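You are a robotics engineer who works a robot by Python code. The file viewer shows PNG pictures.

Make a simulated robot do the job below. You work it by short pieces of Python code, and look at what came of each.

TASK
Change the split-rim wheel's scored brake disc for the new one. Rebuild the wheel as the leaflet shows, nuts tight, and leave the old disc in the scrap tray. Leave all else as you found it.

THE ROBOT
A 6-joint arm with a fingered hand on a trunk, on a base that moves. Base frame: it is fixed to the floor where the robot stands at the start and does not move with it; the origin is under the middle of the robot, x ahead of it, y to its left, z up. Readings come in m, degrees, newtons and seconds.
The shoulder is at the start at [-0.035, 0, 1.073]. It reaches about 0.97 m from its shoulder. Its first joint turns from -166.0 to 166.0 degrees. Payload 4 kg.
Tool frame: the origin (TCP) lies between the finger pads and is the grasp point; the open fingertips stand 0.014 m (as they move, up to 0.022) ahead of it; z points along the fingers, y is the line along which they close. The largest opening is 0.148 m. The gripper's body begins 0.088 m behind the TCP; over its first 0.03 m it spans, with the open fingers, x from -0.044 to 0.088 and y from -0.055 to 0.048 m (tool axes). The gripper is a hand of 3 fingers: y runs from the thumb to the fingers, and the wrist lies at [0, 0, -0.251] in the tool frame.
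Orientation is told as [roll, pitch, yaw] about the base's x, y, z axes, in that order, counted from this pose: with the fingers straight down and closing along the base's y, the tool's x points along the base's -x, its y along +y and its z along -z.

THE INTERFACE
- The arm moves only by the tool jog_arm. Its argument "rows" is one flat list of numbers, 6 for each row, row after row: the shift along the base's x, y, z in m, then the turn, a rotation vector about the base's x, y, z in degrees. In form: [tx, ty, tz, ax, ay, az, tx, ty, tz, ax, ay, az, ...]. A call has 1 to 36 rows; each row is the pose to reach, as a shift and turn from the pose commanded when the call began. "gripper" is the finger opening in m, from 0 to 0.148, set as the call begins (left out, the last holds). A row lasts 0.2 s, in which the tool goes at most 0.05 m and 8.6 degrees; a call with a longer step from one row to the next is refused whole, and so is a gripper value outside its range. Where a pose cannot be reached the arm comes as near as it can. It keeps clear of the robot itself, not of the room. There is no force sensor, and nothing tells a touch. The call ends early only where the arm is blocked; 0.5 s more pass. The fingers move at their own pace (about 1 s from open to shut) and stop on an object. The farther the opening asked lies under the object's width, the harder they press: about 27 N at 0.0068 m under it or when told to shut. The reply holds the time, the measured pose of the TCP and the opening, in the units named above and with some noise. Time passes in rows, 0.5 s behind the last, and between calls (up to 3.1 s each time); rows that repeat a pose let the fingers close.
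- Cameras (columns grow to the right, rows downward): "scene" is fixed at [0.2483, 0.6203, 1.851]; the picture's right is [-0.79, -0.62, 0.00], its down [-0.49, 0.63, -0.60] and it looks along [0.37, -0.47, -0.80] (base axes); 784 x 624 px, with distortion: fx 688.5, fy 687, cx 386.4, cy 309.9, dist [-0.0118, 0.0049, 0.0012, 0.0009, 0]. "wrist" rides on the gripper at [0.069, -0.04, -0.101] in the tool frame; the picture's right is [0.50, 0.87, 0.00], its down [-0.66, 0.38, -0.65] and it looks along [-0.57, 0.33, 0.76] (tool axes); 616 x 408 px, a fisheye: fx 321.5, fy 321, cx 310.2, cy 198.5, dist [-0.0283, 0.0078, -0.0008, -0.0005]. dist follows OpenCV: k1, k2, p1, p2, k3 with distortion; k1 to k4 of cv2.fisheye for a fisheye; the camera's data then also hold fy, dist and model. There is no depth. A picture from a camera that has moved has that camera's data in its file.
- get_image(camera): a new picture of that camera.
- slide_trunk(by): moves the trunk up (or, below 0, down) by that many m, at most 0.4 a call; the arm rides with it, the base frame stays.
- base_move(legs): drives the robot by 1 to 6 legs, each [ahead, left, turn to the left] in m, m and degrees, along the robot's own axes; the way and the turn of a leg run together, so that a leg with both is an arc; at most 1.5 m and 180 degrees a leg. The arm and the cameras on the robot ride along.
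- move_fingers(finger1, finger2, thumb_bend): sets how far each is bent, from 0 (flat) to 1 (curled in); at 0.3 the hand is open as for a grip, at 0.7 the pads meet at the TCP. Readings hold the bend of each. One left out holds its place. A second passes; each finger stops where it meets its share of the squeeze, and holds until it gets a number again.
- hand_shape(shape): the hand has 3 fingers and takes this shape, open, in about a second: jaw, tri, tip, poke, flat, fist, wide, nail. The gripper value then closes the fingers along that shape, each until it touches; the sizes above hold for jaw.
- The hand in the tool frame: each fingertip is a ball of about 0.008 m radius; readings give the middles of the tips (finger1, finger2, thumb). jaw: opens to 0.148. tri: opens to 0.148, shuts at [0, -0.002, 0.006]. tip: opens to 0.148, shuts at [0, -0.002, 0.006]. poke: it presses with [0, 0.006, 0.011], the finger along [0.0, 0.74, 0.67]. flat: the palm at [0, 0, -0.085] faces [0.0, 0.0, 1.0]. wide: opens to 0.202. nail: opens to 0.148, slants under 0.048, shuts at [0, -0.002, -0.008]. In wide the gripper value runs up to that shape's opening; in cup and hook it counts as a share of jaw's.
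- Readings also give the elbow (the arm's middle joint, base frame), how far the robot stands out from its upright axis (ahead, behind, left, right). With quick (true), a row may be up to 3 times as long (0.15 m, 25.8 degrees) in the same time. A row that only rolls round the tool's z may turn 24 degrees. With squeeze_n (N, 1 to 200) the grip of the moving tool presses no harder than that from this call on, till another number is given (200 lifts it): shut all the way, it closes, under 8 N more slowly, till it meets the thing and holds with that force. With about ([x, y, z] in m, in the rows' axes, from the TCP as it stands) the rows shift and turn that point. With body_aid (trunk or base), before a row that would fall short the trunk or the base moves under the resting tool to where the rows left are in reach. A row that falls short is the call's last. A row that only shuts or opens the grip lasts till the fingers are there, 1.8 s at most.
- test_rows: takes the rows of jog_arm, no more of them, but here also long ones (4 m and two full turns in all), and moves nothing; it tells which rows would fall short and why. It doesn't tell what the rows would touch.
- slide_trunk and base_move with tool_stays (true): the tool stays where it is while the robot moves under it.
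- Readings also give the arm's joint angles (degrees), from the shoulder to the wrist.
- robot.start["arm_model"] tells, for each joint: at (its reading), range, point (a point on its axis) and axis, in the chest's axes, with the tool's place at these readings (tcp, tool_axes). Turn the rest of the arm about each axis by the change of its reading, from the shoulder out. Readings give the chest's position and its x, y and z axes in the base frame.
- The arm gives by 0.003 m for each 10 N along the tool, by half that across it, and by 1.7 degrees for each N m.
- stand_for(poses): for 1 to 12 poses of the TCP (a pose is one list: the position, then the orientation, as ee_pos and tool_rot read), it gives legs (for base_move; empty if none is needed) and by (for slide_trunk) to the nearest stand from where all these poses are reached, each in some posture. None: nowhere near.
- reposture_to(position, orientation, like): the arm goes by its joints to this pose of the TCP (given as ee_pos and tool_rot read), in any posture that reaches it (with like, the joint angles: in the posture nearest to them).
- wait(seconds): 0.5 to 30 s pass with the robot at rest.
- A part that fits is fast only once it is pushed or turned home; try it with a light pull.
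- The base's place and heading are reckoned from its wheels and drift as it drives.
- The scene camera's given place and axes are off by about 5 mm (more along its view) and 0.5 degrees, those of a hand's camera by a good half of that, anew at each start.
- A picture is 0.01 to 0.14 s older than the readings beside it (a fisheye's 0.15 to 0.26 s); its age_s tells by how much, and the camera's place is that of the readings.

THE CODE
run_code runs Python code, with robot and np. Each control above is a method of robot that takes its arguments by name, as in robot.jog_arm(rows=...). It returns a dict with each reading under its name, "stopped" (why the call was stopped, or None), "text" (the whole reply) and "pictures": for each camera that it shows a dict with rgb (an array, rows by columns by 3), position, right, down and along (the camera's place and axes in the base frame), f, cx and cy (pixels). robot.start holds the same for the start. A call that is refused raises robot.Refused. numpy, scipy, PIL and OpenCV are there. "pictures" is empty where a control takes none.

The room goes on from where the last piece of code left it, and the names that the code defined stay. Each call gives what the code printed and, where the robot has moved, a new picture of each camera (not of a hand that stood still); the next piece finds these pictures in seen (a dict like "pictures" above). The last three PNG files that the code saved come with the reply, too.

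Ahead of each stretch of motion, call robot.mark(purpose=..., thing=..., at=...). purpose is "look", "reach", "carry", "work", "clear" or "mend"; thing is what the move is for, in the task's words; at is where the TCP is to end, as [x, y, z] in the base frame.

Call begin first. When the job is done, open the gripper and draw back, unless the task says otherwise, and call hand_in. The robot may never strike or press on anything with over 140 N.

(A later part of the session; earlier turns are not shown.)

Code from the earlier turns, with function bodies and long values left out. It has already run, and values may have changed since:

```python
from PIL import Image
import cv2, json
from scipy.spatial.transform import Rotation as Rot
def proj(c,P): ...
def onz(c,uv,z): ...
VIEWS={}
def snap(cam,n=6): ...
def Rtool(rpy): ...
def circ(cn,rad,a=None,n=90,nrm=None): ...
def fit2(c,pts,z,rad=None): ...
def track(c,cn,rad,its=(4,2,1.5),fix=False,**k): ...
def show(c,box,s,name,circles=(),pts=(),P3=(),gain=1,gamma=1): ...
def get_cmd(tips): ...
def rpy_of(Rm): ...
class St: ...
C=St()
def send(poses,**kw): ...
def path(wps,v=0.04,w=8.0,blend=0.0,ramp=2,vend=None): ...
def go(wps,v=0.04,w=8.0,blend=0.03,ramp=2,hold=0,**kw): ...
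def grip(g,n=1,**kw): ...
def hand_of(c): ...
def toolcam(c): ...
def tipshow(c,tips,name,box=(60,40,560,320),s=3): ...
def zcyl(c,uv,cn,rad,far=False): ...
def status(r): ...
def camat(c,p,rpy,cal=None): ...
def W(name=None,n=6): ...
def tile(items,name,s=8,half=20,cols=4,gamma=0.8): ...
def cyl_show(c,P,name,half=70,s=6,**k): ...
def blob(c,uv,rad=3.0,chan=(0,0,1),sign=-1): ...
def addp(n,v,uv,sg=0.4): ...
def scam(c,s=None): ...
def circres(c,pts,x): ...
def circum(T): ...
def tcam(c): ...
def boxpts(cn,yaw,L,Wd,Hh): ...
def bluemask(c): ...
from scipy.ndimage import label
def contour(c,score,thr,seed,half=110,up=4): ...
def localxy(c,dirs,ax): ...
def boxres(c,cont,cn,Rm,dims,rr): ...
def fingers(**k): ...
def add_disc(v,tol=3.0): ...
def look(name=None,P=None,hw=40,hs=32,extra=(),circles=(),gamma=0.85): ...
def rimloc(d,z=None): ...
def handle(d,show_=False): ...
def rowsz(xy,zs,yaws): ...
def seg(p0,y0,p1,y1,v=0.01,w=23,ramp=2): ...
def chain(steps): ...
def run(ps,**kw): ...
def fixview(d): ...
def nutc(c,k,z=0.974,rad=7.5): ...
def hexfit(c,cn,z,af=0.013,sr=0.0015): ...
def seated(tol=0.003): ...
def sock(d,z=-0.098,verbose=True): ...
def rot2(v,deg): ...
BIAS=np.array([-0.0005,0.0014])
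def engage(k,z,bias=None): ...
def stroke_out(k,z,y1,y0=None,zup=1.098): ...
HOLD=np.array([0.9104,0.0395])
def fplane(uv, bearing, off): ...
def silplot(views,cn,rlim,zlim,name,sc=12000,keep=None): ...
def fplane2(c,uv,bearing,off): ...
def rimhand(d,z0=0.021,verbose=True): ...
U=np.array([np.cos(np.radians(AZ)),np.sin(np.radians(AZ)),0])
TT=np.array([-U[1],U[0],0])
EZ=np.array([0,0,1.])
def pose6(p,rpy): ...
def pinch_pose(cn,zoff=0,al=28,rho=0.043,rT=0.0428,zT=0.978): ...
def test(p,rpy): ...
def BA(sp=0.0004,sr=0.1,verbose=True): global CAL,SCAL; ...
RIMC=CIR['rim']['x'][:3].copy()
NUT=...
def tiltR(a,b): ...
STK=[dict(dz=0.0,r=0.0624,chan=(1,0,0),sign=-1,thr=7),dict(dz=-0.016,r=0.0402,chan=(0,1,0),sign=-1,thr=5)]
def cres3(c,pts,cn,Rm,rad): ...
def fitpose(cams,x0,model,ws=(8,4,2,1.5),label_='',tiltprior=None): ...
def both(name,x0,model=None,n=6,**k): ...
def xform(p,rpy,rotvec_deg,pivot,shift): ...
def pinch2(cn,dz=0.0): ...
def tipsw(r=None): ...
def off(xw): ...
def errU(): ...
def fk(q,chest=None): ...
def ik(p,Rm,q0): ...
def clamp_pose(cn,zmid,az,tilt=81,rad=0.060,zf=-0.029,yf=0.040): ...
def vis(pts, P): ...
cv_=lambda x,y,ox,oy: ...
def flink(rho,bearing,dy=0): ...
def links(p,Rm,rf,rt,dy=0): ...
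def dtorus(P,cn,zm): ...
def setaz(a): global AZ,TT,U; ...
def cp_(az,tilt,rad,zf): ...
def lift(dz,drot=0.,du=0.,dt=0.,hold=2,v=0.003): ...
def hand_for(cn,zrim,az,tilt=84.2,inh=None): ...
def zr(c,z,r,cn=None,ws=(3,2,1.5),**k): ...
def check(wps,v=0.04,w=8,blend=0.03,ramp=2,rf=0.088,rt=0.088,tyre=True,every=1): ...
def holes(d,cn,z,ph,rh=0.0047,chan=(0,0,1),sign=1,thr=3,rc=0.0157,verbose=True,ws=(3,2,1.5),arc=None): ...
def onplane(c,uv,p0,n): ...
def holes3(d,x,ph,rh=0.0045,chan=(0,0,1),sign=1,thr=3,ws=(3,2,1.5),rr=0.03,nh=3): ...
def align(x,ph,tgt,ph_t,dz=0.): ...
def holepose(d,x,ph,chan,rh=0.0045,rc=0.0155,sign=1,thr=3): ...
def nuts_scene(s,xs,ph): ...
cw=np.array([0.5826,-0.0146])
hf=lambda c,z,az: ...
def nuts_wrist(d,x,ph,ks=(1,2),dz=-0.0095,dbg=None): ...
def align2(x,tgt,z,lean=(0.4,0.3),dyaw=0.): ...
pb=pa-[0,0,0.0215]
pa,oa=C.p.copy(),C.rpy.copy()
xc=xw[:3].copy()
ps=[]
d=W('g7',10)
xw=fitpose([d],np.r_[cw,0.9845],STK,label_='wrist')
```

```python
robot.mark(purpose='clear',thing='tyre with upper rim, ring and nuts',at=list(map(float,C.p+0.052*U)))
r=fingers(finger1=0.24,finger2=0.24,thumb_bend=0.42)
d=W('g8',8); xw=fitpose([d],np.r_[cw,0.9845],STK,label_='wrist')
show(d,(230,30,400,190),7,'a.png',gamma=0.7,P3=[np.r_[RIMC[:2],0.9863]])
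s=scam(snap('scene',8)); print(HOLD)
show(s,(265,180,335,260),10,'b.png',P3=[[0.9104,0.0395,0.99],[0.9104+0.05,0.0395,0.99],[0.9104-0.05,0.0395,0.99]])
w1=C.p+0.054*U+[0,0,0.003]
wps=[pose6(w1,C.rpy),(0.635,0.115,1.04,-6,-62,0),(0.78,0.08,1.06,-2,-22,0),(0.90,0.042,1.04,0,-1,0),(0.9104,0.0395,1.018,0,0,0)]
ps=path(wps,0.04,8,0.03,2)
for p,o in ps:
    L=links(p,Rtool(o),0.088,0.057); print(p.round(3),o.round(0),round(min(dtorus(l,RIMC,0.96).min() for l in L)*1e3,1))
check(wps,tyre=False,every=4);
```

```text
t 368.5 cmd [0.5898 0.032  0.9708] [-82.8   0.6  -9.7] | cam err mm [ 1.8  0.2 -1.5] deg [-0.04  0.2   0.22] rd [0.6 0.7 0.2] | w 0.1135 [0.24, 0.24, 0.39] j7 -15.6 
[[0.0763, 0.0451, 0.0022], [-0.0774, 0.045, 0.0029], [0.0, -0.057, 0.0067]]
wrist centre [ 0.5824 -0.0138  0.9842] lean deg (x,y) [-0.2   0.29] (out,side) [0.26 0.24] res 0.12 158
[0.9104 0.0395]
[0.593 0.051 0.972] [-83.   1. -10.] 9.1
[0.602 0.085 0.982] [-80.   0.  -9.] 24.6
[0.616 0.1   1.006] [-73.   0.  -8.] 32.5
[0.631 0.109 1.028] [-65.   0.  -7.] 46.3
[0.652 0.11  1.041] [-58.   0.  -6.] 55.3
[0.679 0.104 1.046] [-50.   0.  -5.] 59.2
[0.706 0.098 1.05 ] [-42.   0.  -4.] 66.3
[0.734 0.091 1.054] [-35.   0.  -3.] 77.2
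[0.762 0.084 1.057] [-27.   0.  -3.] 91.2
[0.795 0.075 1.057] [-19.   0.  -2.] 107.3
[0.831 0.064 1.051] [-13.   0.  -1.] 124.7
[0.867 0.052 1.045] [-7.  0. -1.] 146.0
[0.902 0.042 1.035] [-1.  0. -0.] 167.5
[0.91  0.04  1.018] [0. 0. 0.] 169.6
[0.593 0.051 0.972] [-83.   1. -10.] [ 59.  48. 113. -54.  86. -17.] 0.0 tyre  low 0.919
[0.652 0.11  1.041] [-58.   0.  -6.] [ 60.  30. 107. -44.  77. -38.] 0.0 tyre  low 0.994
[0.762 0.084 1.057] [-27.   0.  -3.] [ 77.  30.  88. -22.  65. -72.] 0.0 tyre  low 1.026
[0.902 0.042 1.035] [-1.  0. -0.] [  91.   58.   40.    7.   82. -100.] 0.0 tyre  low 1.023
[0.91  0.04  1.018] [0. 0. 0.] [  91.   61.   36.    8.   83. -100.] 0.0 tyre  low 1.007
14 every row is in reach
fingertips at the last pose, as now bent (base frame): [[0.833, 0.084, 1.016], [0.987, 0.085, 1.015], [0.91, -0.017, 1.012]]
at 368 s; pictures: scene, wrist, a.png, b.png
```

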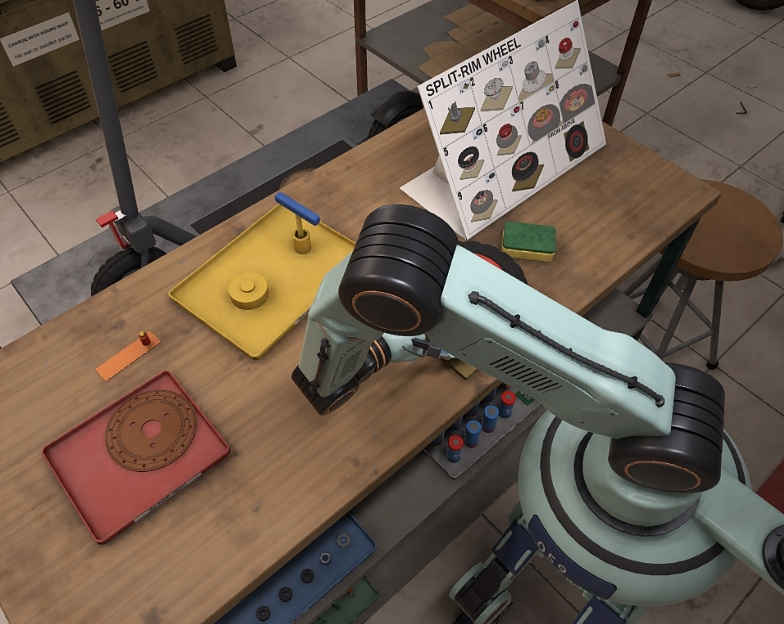

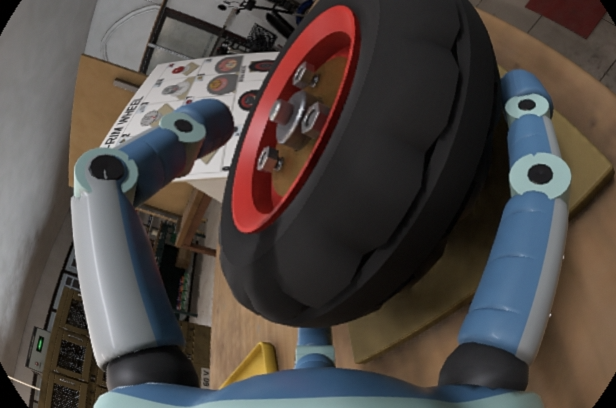

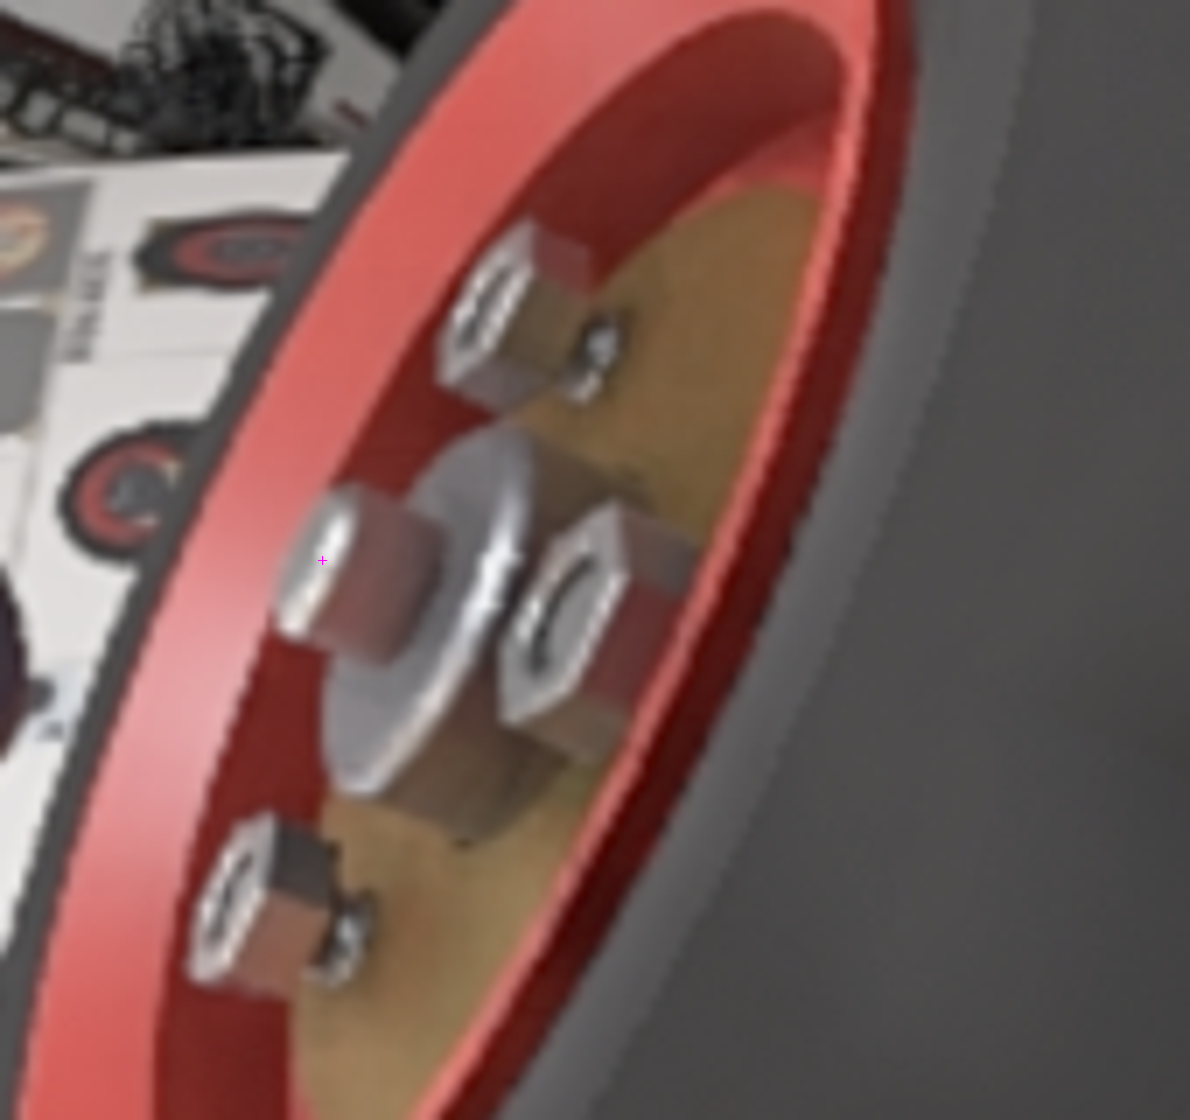

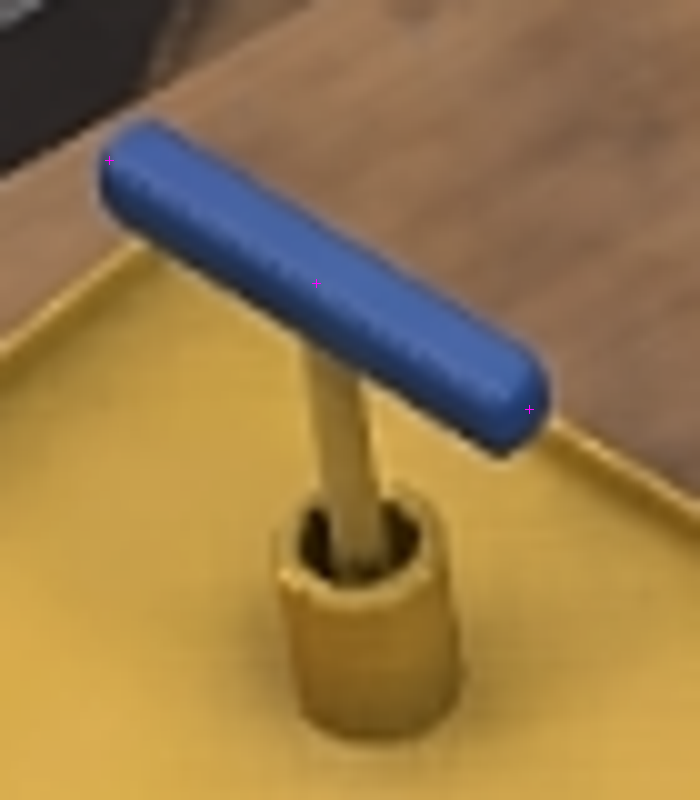

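```python
robot.mark(purpose='reach',thing='wrench',at=[0.9104,0.0395,0.996])
send(ps[:4]); send(ps[4:]+[ps[-1]]*2,gripper=0.06)
d=W('x0',8); d['S']=s=scam(snap('scene',10))
def handle_w(d,z):
    im=d['rgb'].astype(float); sc=(im[...,2]+4)/(im[...,1]+4)
    m=(cv2.GaussianBlur(sc.astype(np.float32),(0,0),0.8)>1.42).astype(np.uint8); m[290:]=0; m[:,:150]=0; m[:,480:]=0
    m=cv2.morphologyEx(m,cv2.MORPH_OPEN,np.ones((7,7),np.uint8)); L,n=label(m); k=np.argmax(np.bincount(L.ravel())[1:])+1; ys,xs=np.nonzero(L==k)
    P=onz(d,np.c_[xs,ys],z)[:,:2]; cn=P.mean(0); u=np.linalg.svd(P-cn,full_matrices=False)[2][0]; u*=np.sign(u[0]); v=np.array([-u[1],u[0]])
    a=(P-cn)@u; b=(P-cn)@v; mid=cn+u*(a.min()+a.max())/2+v*(np.percentile(b,1)+np.percentile(b,99))/2
    print('handle angle %.1f'%np.degrees(np.arctan2(u[1],u[0])),'centre',mid.round(4),'len',round(np.ptp(a)*1e3,1)); return mid
handle_w(d,0.99)
for k in ('w1','w2','w3','w4','h1','h2'): 
    try: print(k,VIEWS[k].get('cmd')); handle_w(VIEWS[k],0.99)
    except Exception as e: print(e)
show(d,(0,0,616,408),2.5,'a.png',P3=[[0.9104,0.0395,0.99],[0.9104+0.05,0.0395,0.99],[0.9104-0.05,0.0395,0.99]])
show(s,(435,250,500,315),16,'b.png',gamma=0.9,P3=[np.r_[NUT[k],0.978] for k in 'ABC'])
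```

```text
t 369.8 cmd [0.6308 0.109  1.0283] [-65.1   0.1  -6.6] | cam err mm [2.7 1.  0.5] deg [0.21 0.41 0.13] rd [ 0.8 -0.8 -0.1] | w 0.1114 [0.24, 0.24, 0.39] j7 -32.5 
t 372.4 cmd [0.9104 0.0395 1.018 ] [0. 0. 0.] | cam err mm [ 1.   0.2 -1.1] deg [ 0.03 -0.12  0.13] rd [-0.8  0.6 -0.8] | w 0.0594 [0.54, 0.54, 0.54] j7 -100.2 
handle angle -0.9 centre [0.912  0.0398] len 103.3
w1 (array([0.905, 0.045, 1.045]), array([   0.,    0., -182.]))
handle angle 0.4 centre [0.9084 0.0386] len 102.3
w2 (array([0.9104, 0.0395, 0.996 ]), array([   0.,    0., -180.]))
handle angle 0.7 centre [0.9071 0.0381] len 106.2
w3 (array([0.9104, 0.0395, 0.996 ]), array([   0.,    0., -180.]))
handle angle 0.7 centre [0.9066 0.0382] len 105.9
w4 (array([0.9104, 0.0395, 0.996 ]), array([   0.,    0., -180.]))
handle angle 1.2 centre [0.9087 0.0382] len 100.8
h1 (array([0.9098, 0.0388, 1.047 ]), array([0., 0., 3.]))
handle angle -0.2 centre [0.9442 0.0625] len 150.1
h2 (array([0.9095, 0.0378, 1.    ]), array([0., 0., 3.]))
handle angle -0.1 centre [0.9132 0.0403] len 103.5
at 372 s; pictures: scene, wrist, a.png, b.png
```

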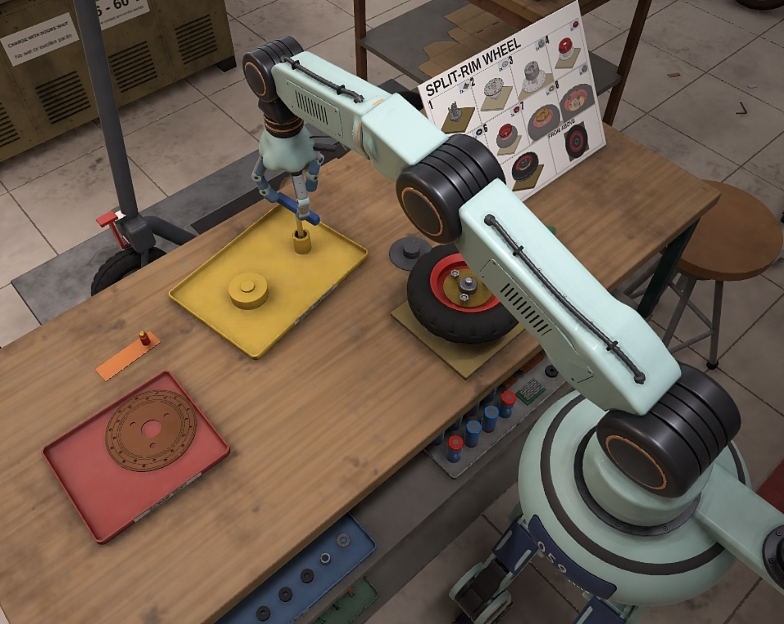

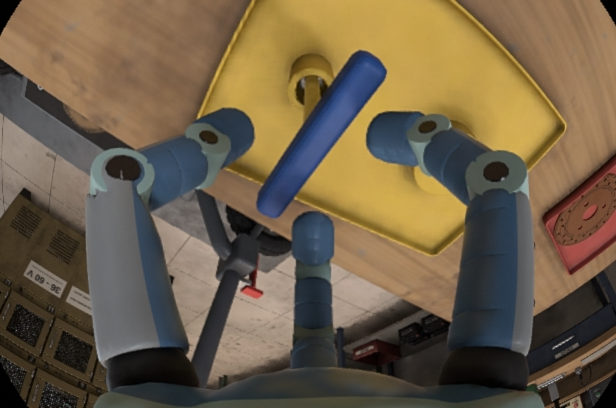

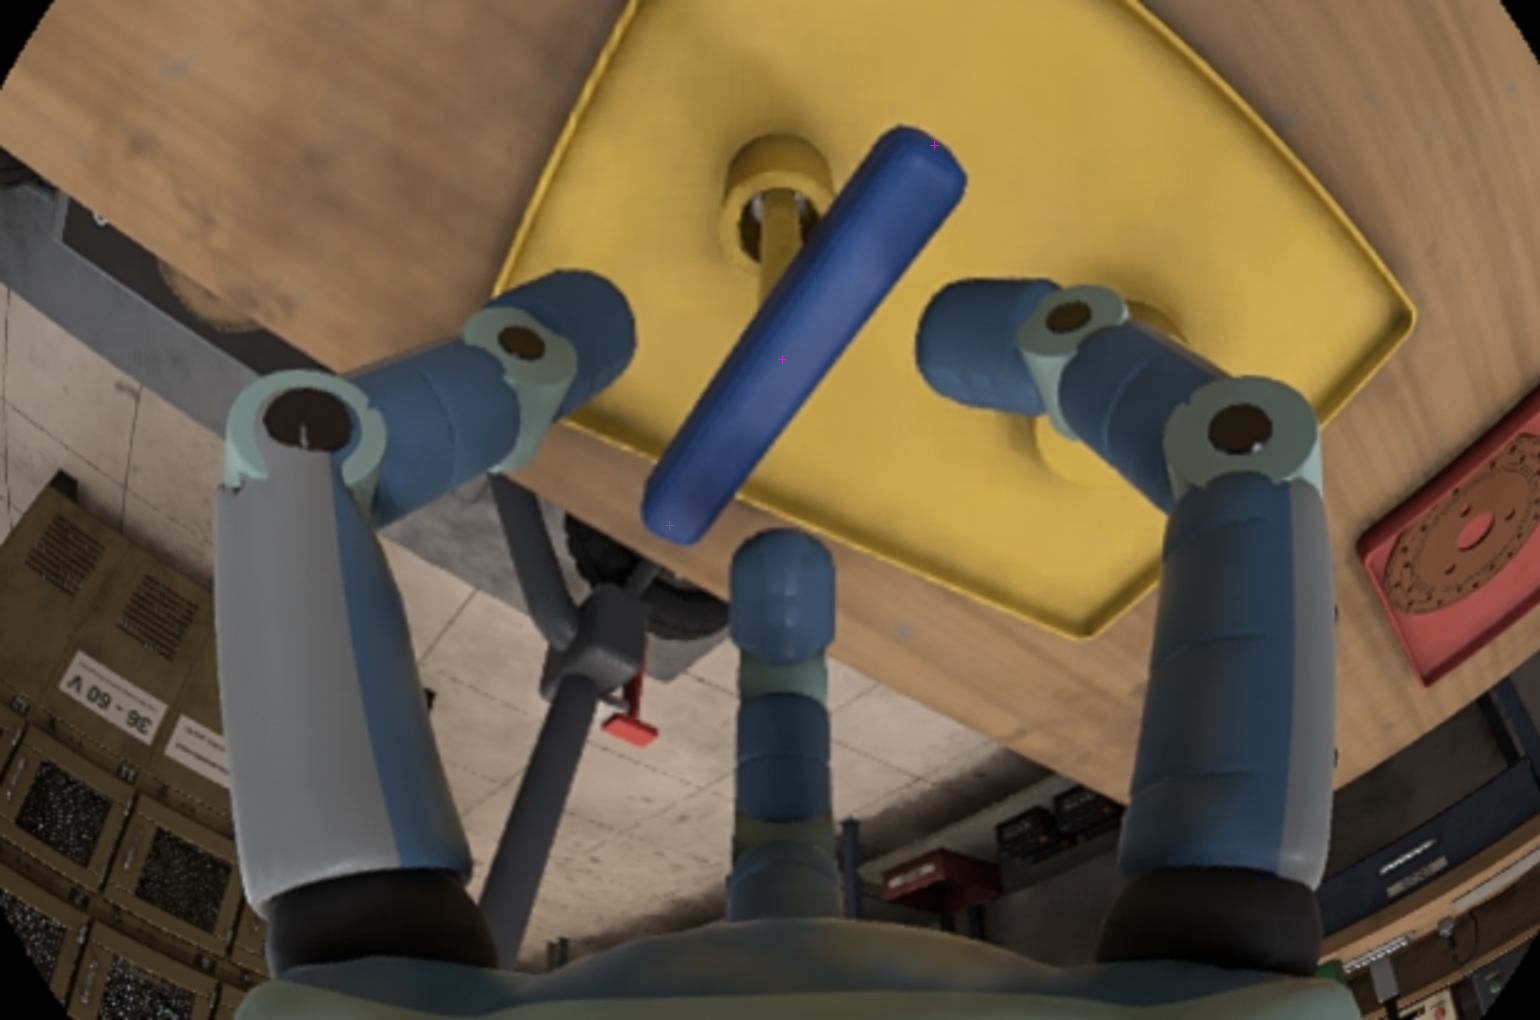

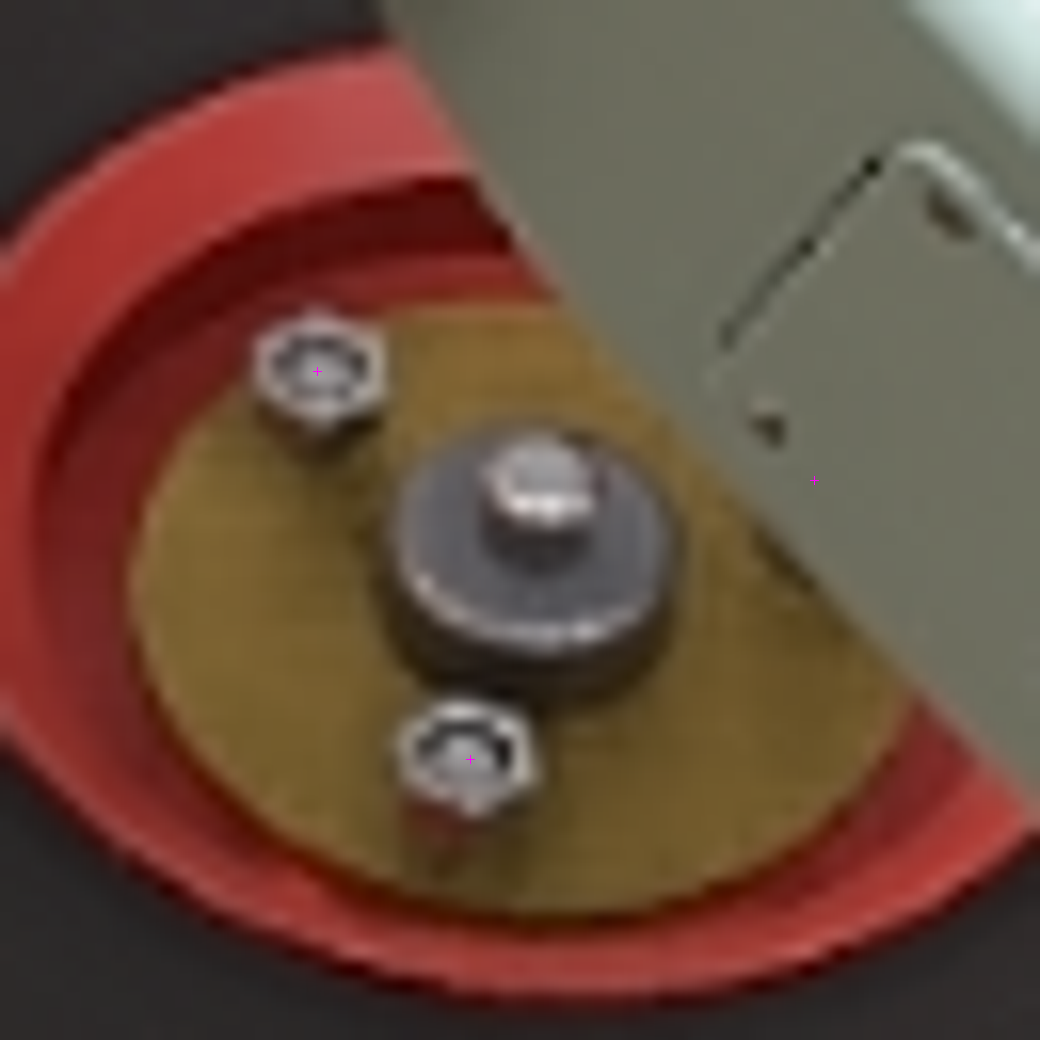

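```python
go([(0.9104,0.0393,0.996,0)],v=0.012,ramp=1)
r=fingers(finger1=0.585,finger2=0.585,thumb_bend=0.657)
r=fingers(finger1=0.652,finger2=0.652,thumb_bend=0.735)
robot.mark(purpose='carry',thing='wrench',at=[float(NUT['A'][0]),float(NUT['A'][1]),1.1])
go([(0.9104,0.0393,1.048,0)],v=0.014,ramp=2,hold=1); print(C.r['fingertips'])
d=W('x1',10); s_=sock(d); a_=handle(d)
for k in ('w6','a1','a3','b1','b5','h1'):
    try: print(k,VIEWS[k]['cmd']); sock(VIEWS[k]); handle(VIEWS[k])
    except Exception as e: print(e)
print(BIAS)
show(d,(150,0,470,300),4,'a.png',gamma=0.8)
```

```text
t 373.1 cmd [0.9104 0.0393 0.996 ] [0. 0. 0.] | cam err mm [ 1.2  0.6 -0.7] deg [ 0.14 -0.1   0.01] rd [-0.3  1.6  0.1] | w 0.0599 [0.54, 0.54, 0.54] j7 -100.3 
t 374.0 cmd [0.9104 0.0393 0.996 ] [0. 0. 0.] | cam err mm [ 1.2  0.6 -0.3] deg [ 0.12 -0.14  0.  ] rd [-0.3  1.6  0.4] | w 0.027 [0.58, 0.58, 0.64] j7 -100.3 
[[0.0271, 0.0148, 0.0056], [-0.0257, 0.0151, 0.0054], [0.0001, -0.0177, 0.0061]]
t 375.0 cmd [0.9104 0.0393 0.996 ] [0. 0. 0.] | cam err mm [1.5 0.9 2.5] deg [ 0.18 -0.18  0.01] rd [-1.1 -0.1  0.6] | w 0.0188 [0.59, 0.59, 0.7] j7 -100.4 
[[0.0209, 0.0168, 0.0093], [-0.0211, 0.0169, 0.0101], [-0.0002, -0.0087, 0.0063]]
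t 376.5 cmd [0.9104 0.0393 1.048 ] [0. 0. 0.] | cam err mm [1.8 1.4 0.6] deg [ 0.1  -0.16  0.05] rd [ 0.4 -0.4  1.3] | w 0.0188 [0.59, 0.59, 0.7] j7 -99.7 
[[0.0209, 0.0168, 0.0093], [-0.0211, 0.0169, 0.0101], [-0.0002, -0.0087, 0.0063]]
socket in hand mm [ 0.42 -0.56] res 0.07 27
handle: angle 0.0 centre mm [2.6 5.5] len 105.4
w6 (array([ 0.6127, -0.019 ,  1.125 ]), array([   0.,    0., -270.]))
socket in hand mm [1.37 1.82] res 0.06 27
handle: angle 0.1 centre mm [4.1 2.8] len 104.5
a1 (array([ 0.612, -0.019,  1.092]), array([   0.,    0., -276.]))
socket in hand mm [1.28 1.76] res 0.11 27
handle: angle 0.2 centre mm [4.4 2.6] len 103.8
a3 (array([ 0.6122, -0.0185,  1.0805]), array([   0.,    0., -236.]))
socket in hand mm [2.17 2.21] res 0.07 27
handle: angle -9.5 centre mm [5.4 3. ] len 105.2
b1 (array([0.5713, 0.0134, 1.0805]), array([   0.,    0., -276.]))
socket in hand mm [1.72 1.49] res 0.06 27
handle: angle -2.0 centre mm [4.3 2.2] len 104.7
b5 (array([0.5736, 0.0135, 1.083 ]), array([   0.,    0., -256.]))
socket in hand mm [-2.27 -3.75] res 0.1 9
handle: angle -4.5 centre mm [5.5 2.7] len 105.5
h1 (array([0.9098, 0.0388, 1.047 ]), array([0., 0., 3.]))
socket in hand mm [2.29 2.53] res 0.11 27
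handle: angle -3.2 centre mm [4.5 2.4] len 105.0
[-0.0005  0.0014]
at 377 s; pictures: scene, wrist, a.png
```

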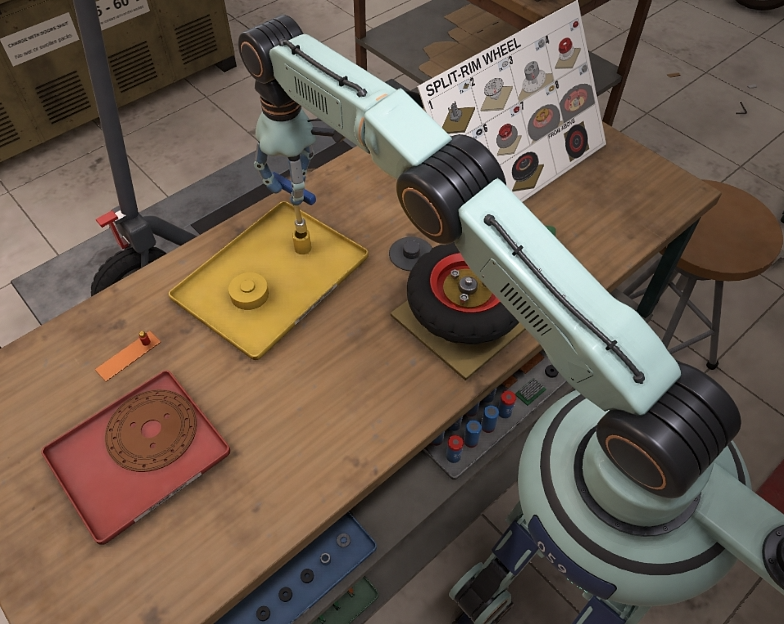

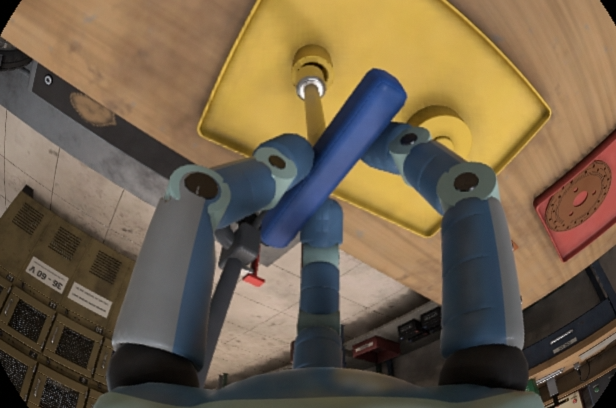

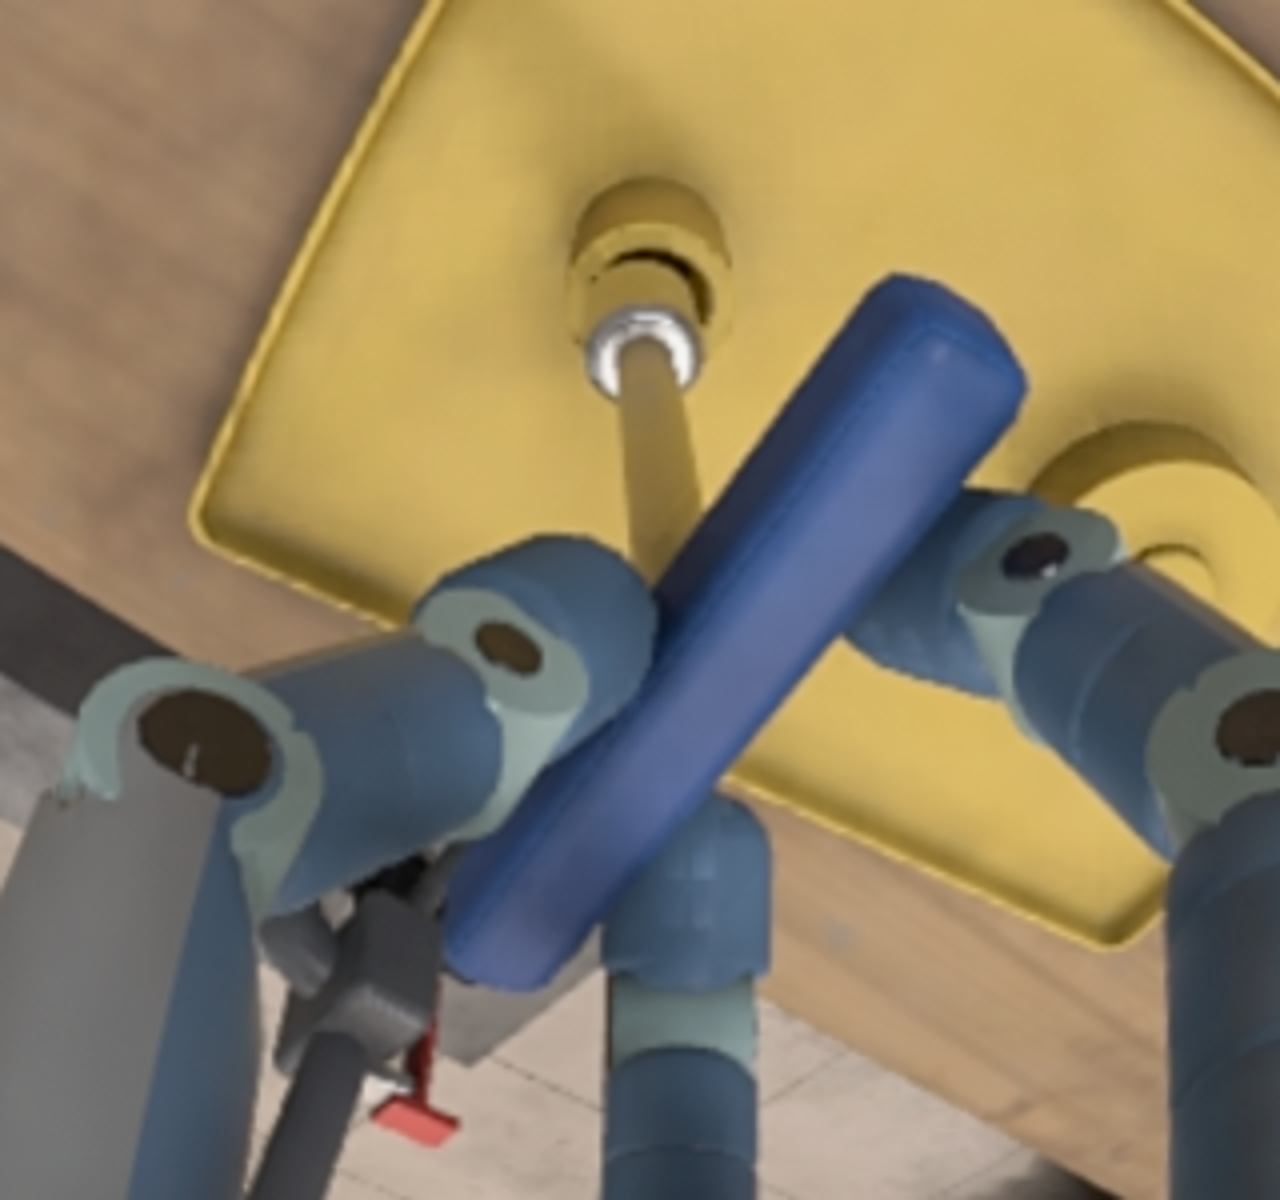

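```python
for k in ('g3','g8'):
    dd=VIEWS[k]; x_=fitpose([dd],np.r_[0.5672,0.4237,0.9685] if k=='g3' else np.r_[cw,0.9842],STK,label_=k)
    for dz in ((-0.0095,-0.009) if k=='g3' else (-0.0055,-0.005,-0.0045)): print(dz,end=' '); nuts_wrist(dd,x_,78.6 if k=='g3' else -9,ks=(1,2) if k=='g3' else (0,1,2),dz=dz)
go([(0.85,0.03,1.085,3),(0.73,0.0,1.128,15),(*NUT['A'],1.125,25),(*NUT['A'],1.108,25)],v=0.035,blend=0.012,ramp=3,hold=3)
d=W('x2',12); d['S']=s=scam(snap('scene',12)); s_=sock(d); a_=handle(d)
u=proj(d,np.r_[NUT['A'],0.985])[0]; show(d,(u[0]-60,u[1]-60,u[0]+80,u[1]+80),8,'a.png',gamma=0.8,P3=[np.r_[NUT[k],0.9785] for k in 'ABC']+[np.c_[np.full(9,C.p[0]),np.full(9,C.p[1]),C.p[2]-np.linspace(0.037,0.117,9)]])
show(s,(430,200,510,310),10,'b.png',gamma=0.8,P3=[np.c_[np.full(12,C.p[0]),np.full(12,C.p[1]),C.p[2]-np.linspace(0.007,0.117,12)]])
```

```text
g3 centre [0.5672 0.4237 0.9685] lean deg (x,y) [ 0.55 -0.55] (out,side) [-0.47 -0.62] res 0.13 155
-0.0095 [[78.96, 31.25, 4.09, 0.11, 32.0], [76.5, 29.76, 3.87, 0.19, 40.0]]
-0.009 [[78.71, 32.18, 4.09, 0.12, 34.0], [74.43, 28.9, 3.84, 0.18, 40.0]]
g8 centre [ 0.5824 -0.0138  0.9842] lean deg (x,y) [-0.2   0.29] (out,side) [0.26 0.24] res 0.12 158
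-0.0055 [[-9.48, 30.43, 3.84, 0.24, 39.0], [-8.93, 30.13, 4.08, 0.13, 34.0], [-8.8, 29.96, 3.69, 0.19, 40.0]]
-0.005 [[-6.51, 29.44, 3.8, 0.24, 39.0], [-9.27, 31.49, 4.05, 0.11, 37.0], [-11.36, 28.65, 3.61, 0.2, 40.0]]
-0.0045 [[-2.99, 30.25, 3.16, 0.2, 26.0], [-9.48, 32.84, 4.02, 0.14, 39.0], [0.0, 35.77, 4.11, 0.22, 32.0]]
t 379.6 cmd [ 0.6121 -0.0184  1.108 ] [ 0.  0. 25.] | cam err mm [1.8 0.7 0.1] deg [ 0.24 -0.02  0.23] rd [-1.5  0.6  0.9] | w 0.0188 [0.59, 0.59, 0.7] j7 -144.0 
socket in hand mm [ 0.3  -0.68] res 0.1 22
handle: angle 0.1 centre mm [2.1 5.5] len 105.1
at 380 s; pictures: scene, wrist, a.png, b.png
```

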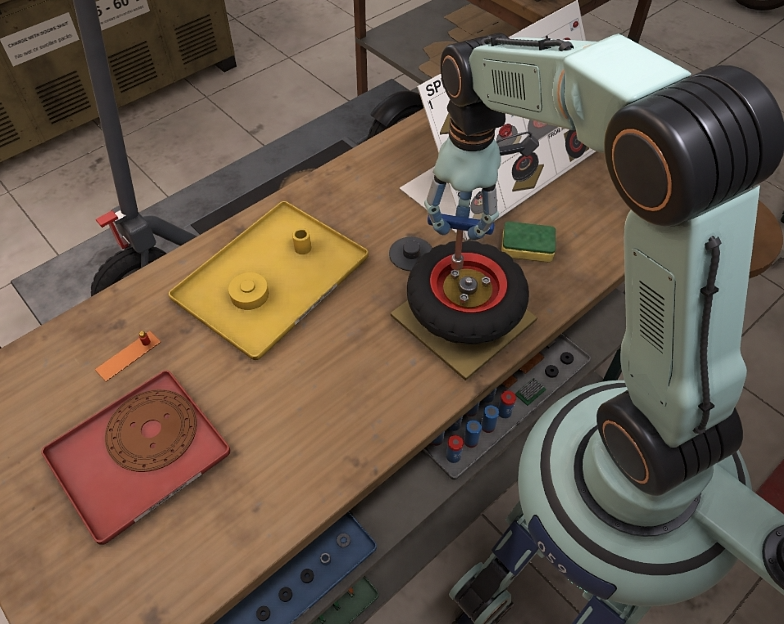

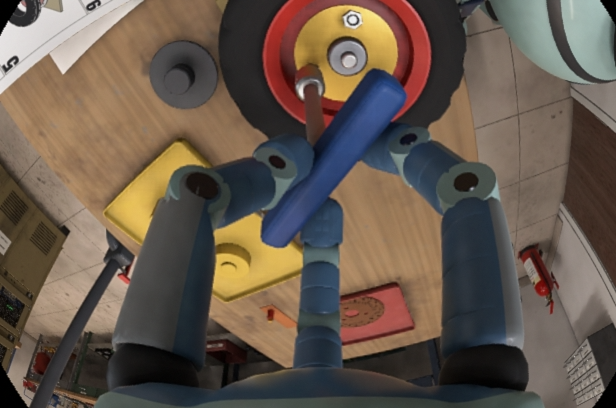

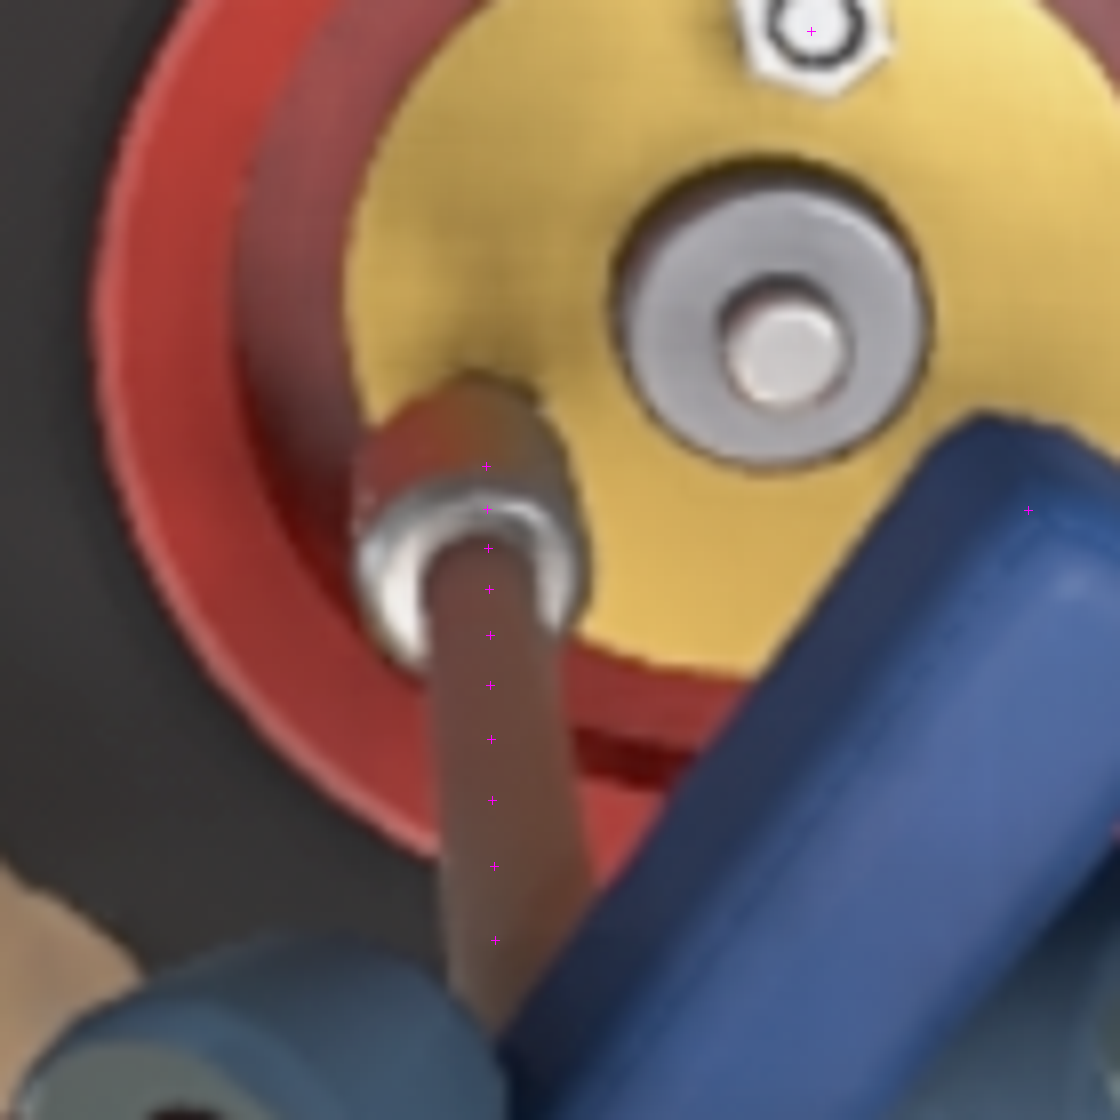

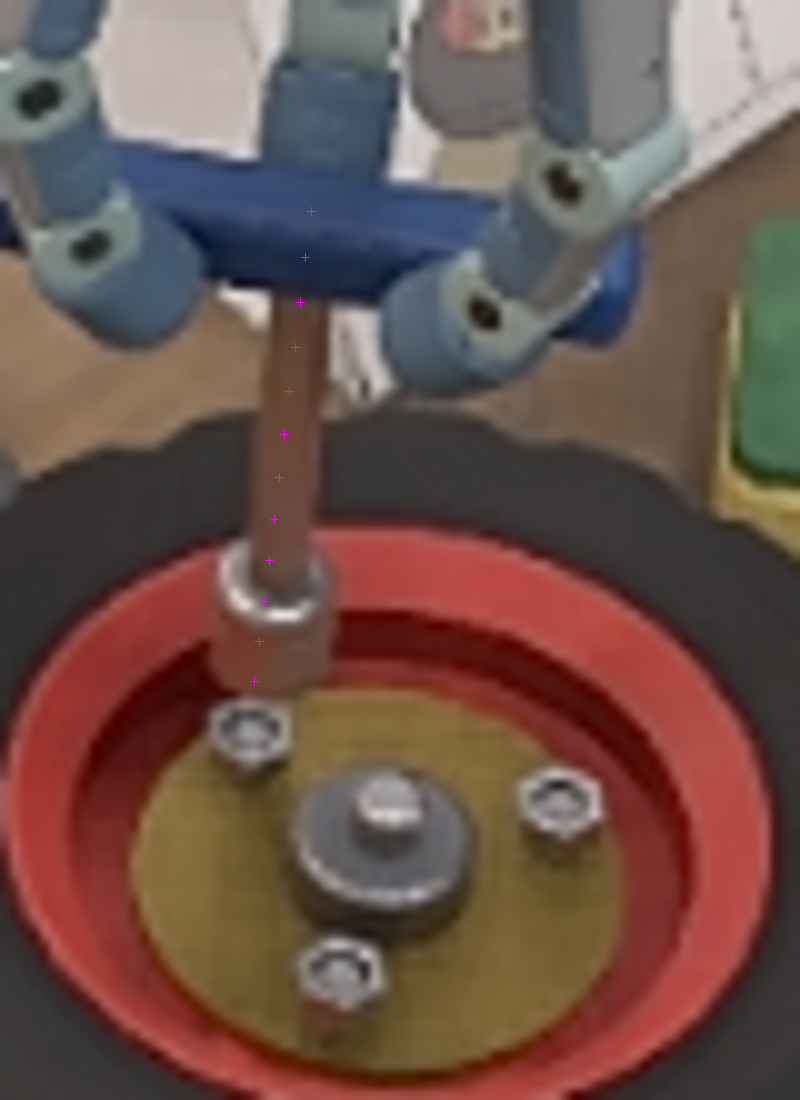

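```python
d=VIEWS['x2']; s=d['S']
def wrench(d,verbose=True):
    F=sock(d,z=-0.093,verbose=False); t=tcam(d); im=d['rgb'].astype(float); sc=(im[...,2]+4)/(im[...,1]+4)
    m=(cv2.GaussianBlur(sc.astype(np.float32),(0,0),0.8)>1.42).astype(np.uint8); m[:40]=0; m[290:]=0; m[:,:170]=0; m[:,470:]=0
    m=cv2.morphologyEx(m,cv2.MORPH_OPEN,np.ones((7,7),np.uint8)); L,n=label(m); k=np.argmax(np.bincount(L.ravel())[1:])+1; ys,xs=np.nonzero(L==k)
    P=onz(t,np.c_[xs,ys],-0.009)[:,:2]; cn=P.mean(0); u=np.linalg.svd(P-cn,full_matrices=False)[2][0]; u*=np.sign(u[0]); a=(P-cn)@u
    T=cn+u*(a.min()+a.max())/2-[0.0025,0.0014]; ang=np.degrees(np.arctan2(u[1],u[0])); ax=(T-F)/0.085
    if verbose: print('foot',(F*1e3).round(1),'top',(T*1e3).round(1),'lean deg',np.degrees(ax).round(1),'twist %.1f'%ang,'len %.1f'%(np.ptp(a)*1e3))
    return dict(F=F,T=T,ax=ax,ang=ang)
WR=wrench(d); wrench(VIEWS['x1']); wrench(VIEWS['a1']); wrench(VIEWS['b1'])
for k in 'ABC': print(k,'scene',hexfit(s,NUT[k],0.9785),'earlier',hexfit(VIEWS['x0']['S'],NUT[k],0.9785),nutc(s,k,0.978))
print('C wrist',hexfit(d,NUT['C'],0.9785))
def hexdraw(c,cn,z,ph): 
    a=np.radians(ph+60*np.arange(6)); return np.c_[cn[0]+0.0075*np.cos(a),cn[1]+0.0075*np.sin(a),np.full(6,z)]
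g8=VIEWS['g8']; x8=fitpose([g8],np.r_[cw,0.9842],STK,label_='g8'); cs=nuts_wrist(g8,x8,-9,ks=(0,1,2),dz=-0.0055)
PH={k:hexfit(s,NUT[k],0.9785)[3] for k in 'ABC'}
show(g8,(240,45,350,185),9,'a.png',gamma=0.7,P3=[hexdraw(g8,c,c[2],PH[k]) for c,k in zip(cs,'ABC')]+[hexdraw(g8,c,c[2]-0.0065,PH[k]) for c,k in zip(cs,'ABC')])
```

```text
foot [-1.2 -1.7] top [-0.4  4.1] lean deg [0.5 3.9] twist 0.1 len 105.1
foot [-1.1 -1.5] top [0.1 4.1] lean deg [0.9 3.8] twist 0.0 len 105.4
foot [-0.3  0.8] top [1.9 1.2] lean deg [1.5 0.3] twist 0.2 len 103.8
foot [0.1 0.5] top [1.8 0.8] lean deg [1.1 0.2] twist -2.0 len 104.7
A scene [ 0.428  -0.0006 -0.0003  4.7782  3.536 ] earlier [ 2.2891 -0.0003 -0.0006  5.9054  4.4634] (array([454.75, 272.58]), np.float64(0.9785), np.float64(0.36), 37.5)
B scene [ 2.7286  0.0003 -0.     14.1536  5.2085] earlier [ 2.2054  0.0006 -0.     13.6408  5.5987] (array([463.75, 296.62]), np.float64(0.9788), np.float64(0.21), 42.6)
C scene [ 2.5948 -0.0003 -0.      9.212   3.7591] earlier [ 1.5527 -0.0015 -0.0015 28.5757  1.0589] (array([485.62, 279.54]), np.float64(0.9781), np.float64(0.2), 43.6)
C wrist [ 4.1053 -0.0009 -0.0003  7.7725 13.2299]
g8 centre [ 0.5824 -0.0138  0.9842] lean deg (x,y) [-0.2   0.29] (out,side) [0.26 0.24] res 0.12 158
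[[-9.48, 30.43, 3.84, 0.24, 39.0], [-8.93, 30.13, 4.08, 0.13, 34.0], [-8.8, 29.96, 3.69, 0.19, 40.0]]
at 380 s; pictures: a.png
```

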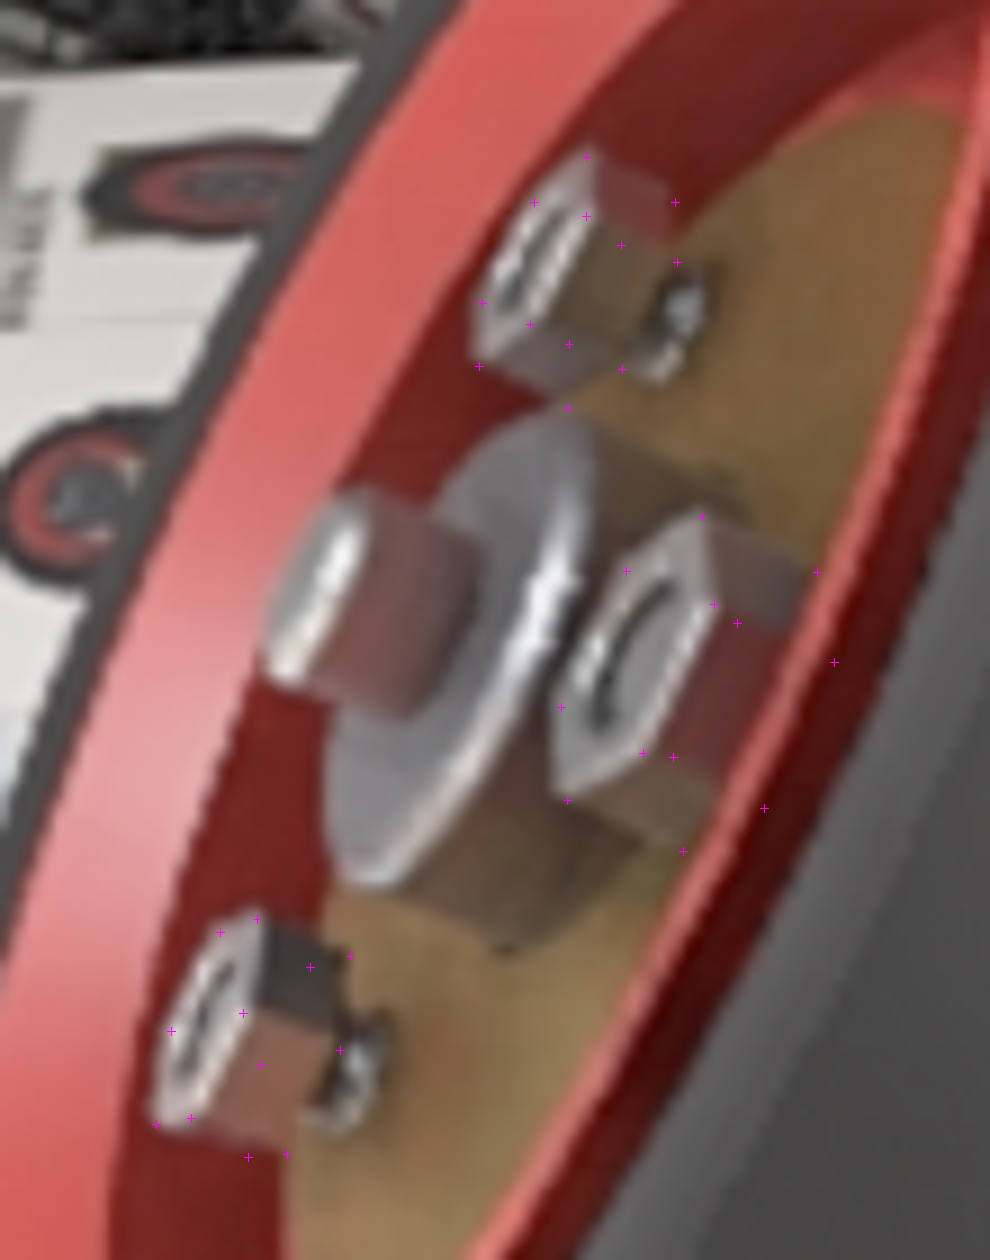

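```python
def wpose(xy,zh,heading,Wm=None):
    """hand pose with the wrench plumb over xy; zh = hand height as for an untilted hand"""
    Wm=Wm or WR; rpy=np.array([np.degrees(Wm['ax'][1]),-np.degrees(Wm['ax'][0]),heading]); Rm=Rot.from_euler('xyz',rpy,degrees=True).as_matrix()
    M=np.r_[Wm['F']-Wm['ax']*0.022,-0.115]; return np.r_[xy[:2],zh-0.115]-Rm@M,rpy
WR=dict(F=np.array([-0.0013,-0.0018]),T=np.array([-0.0002,0.0041]),ang=0.); WR['ax']=(WR['T']-WR['F'])/0.085
robot.mark(purpose='reach',thing='nut (with the wrench)',at=[float(NUT['A'][0]),float(NUT['A'][1]),1.0835])
pa,oa=wpose(NUT['A'],1.097,35.); print(pa,oa)
go([pose6(pa,oa)],v=0.008,w=6,ramp=1,hold=2)
def wlook(name,k,n=8):
    d=W(name,n); d['S']=s=scam(snap('scene',n)); w=wrench(d)
    ax_=np.c_[np.full(9,NUT[k][0]),np.full(9,NUT[k][1]),np.linspace(0.9685,1.0485,9)]; out=[]
    u=proj(d,np.r_[NUT[k],0.99])[0]; show(d,(u[0]-36,u[1]-30,u[0]+36,u[1]+60),10,'tmp.jpg',gamma=0.8,P3=[ax_]); out.append(np.array(Image.open('tmp.jpg').resize((720,900))))
    u=proj(s,np.r_[NUT[k],0.99])[0]; show(s,(u[0]-24,u[1]-40,u[0]+24,u[1]+20),15,'tmp.jpg',gamma=0.8,P3=[ax_]); out.append(np.array(Image.open('tmp.jpg').resize((720,900))))
    Image.fromarray(np.hstack(out)).save('look.png'); return d,w
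d,w=wlook('x3','A')
```

```text
[ 0.6148 -0.0222  1.097 ] [ 3.977  -0.7415 35.    ]
t 380.5 cmd [ 0.6148 -0.0222  1.097 ] [ 4.  -0.7 35. ] | cam err mm [ 1.3 -0.1 -0.1] deg [-0.11  0.04  0.18] rd [ 0.7  0.1 -0.1] | w 0.0188 [0.59, 0.59, 0.7] j7 -156.7 
foot [-1.2 -1.8] top [-0.1  4.1] lean deg [0.8 3.9] twist 0.2 len 105.3
at 381 s; pictures: scene, wrist, look.png
```

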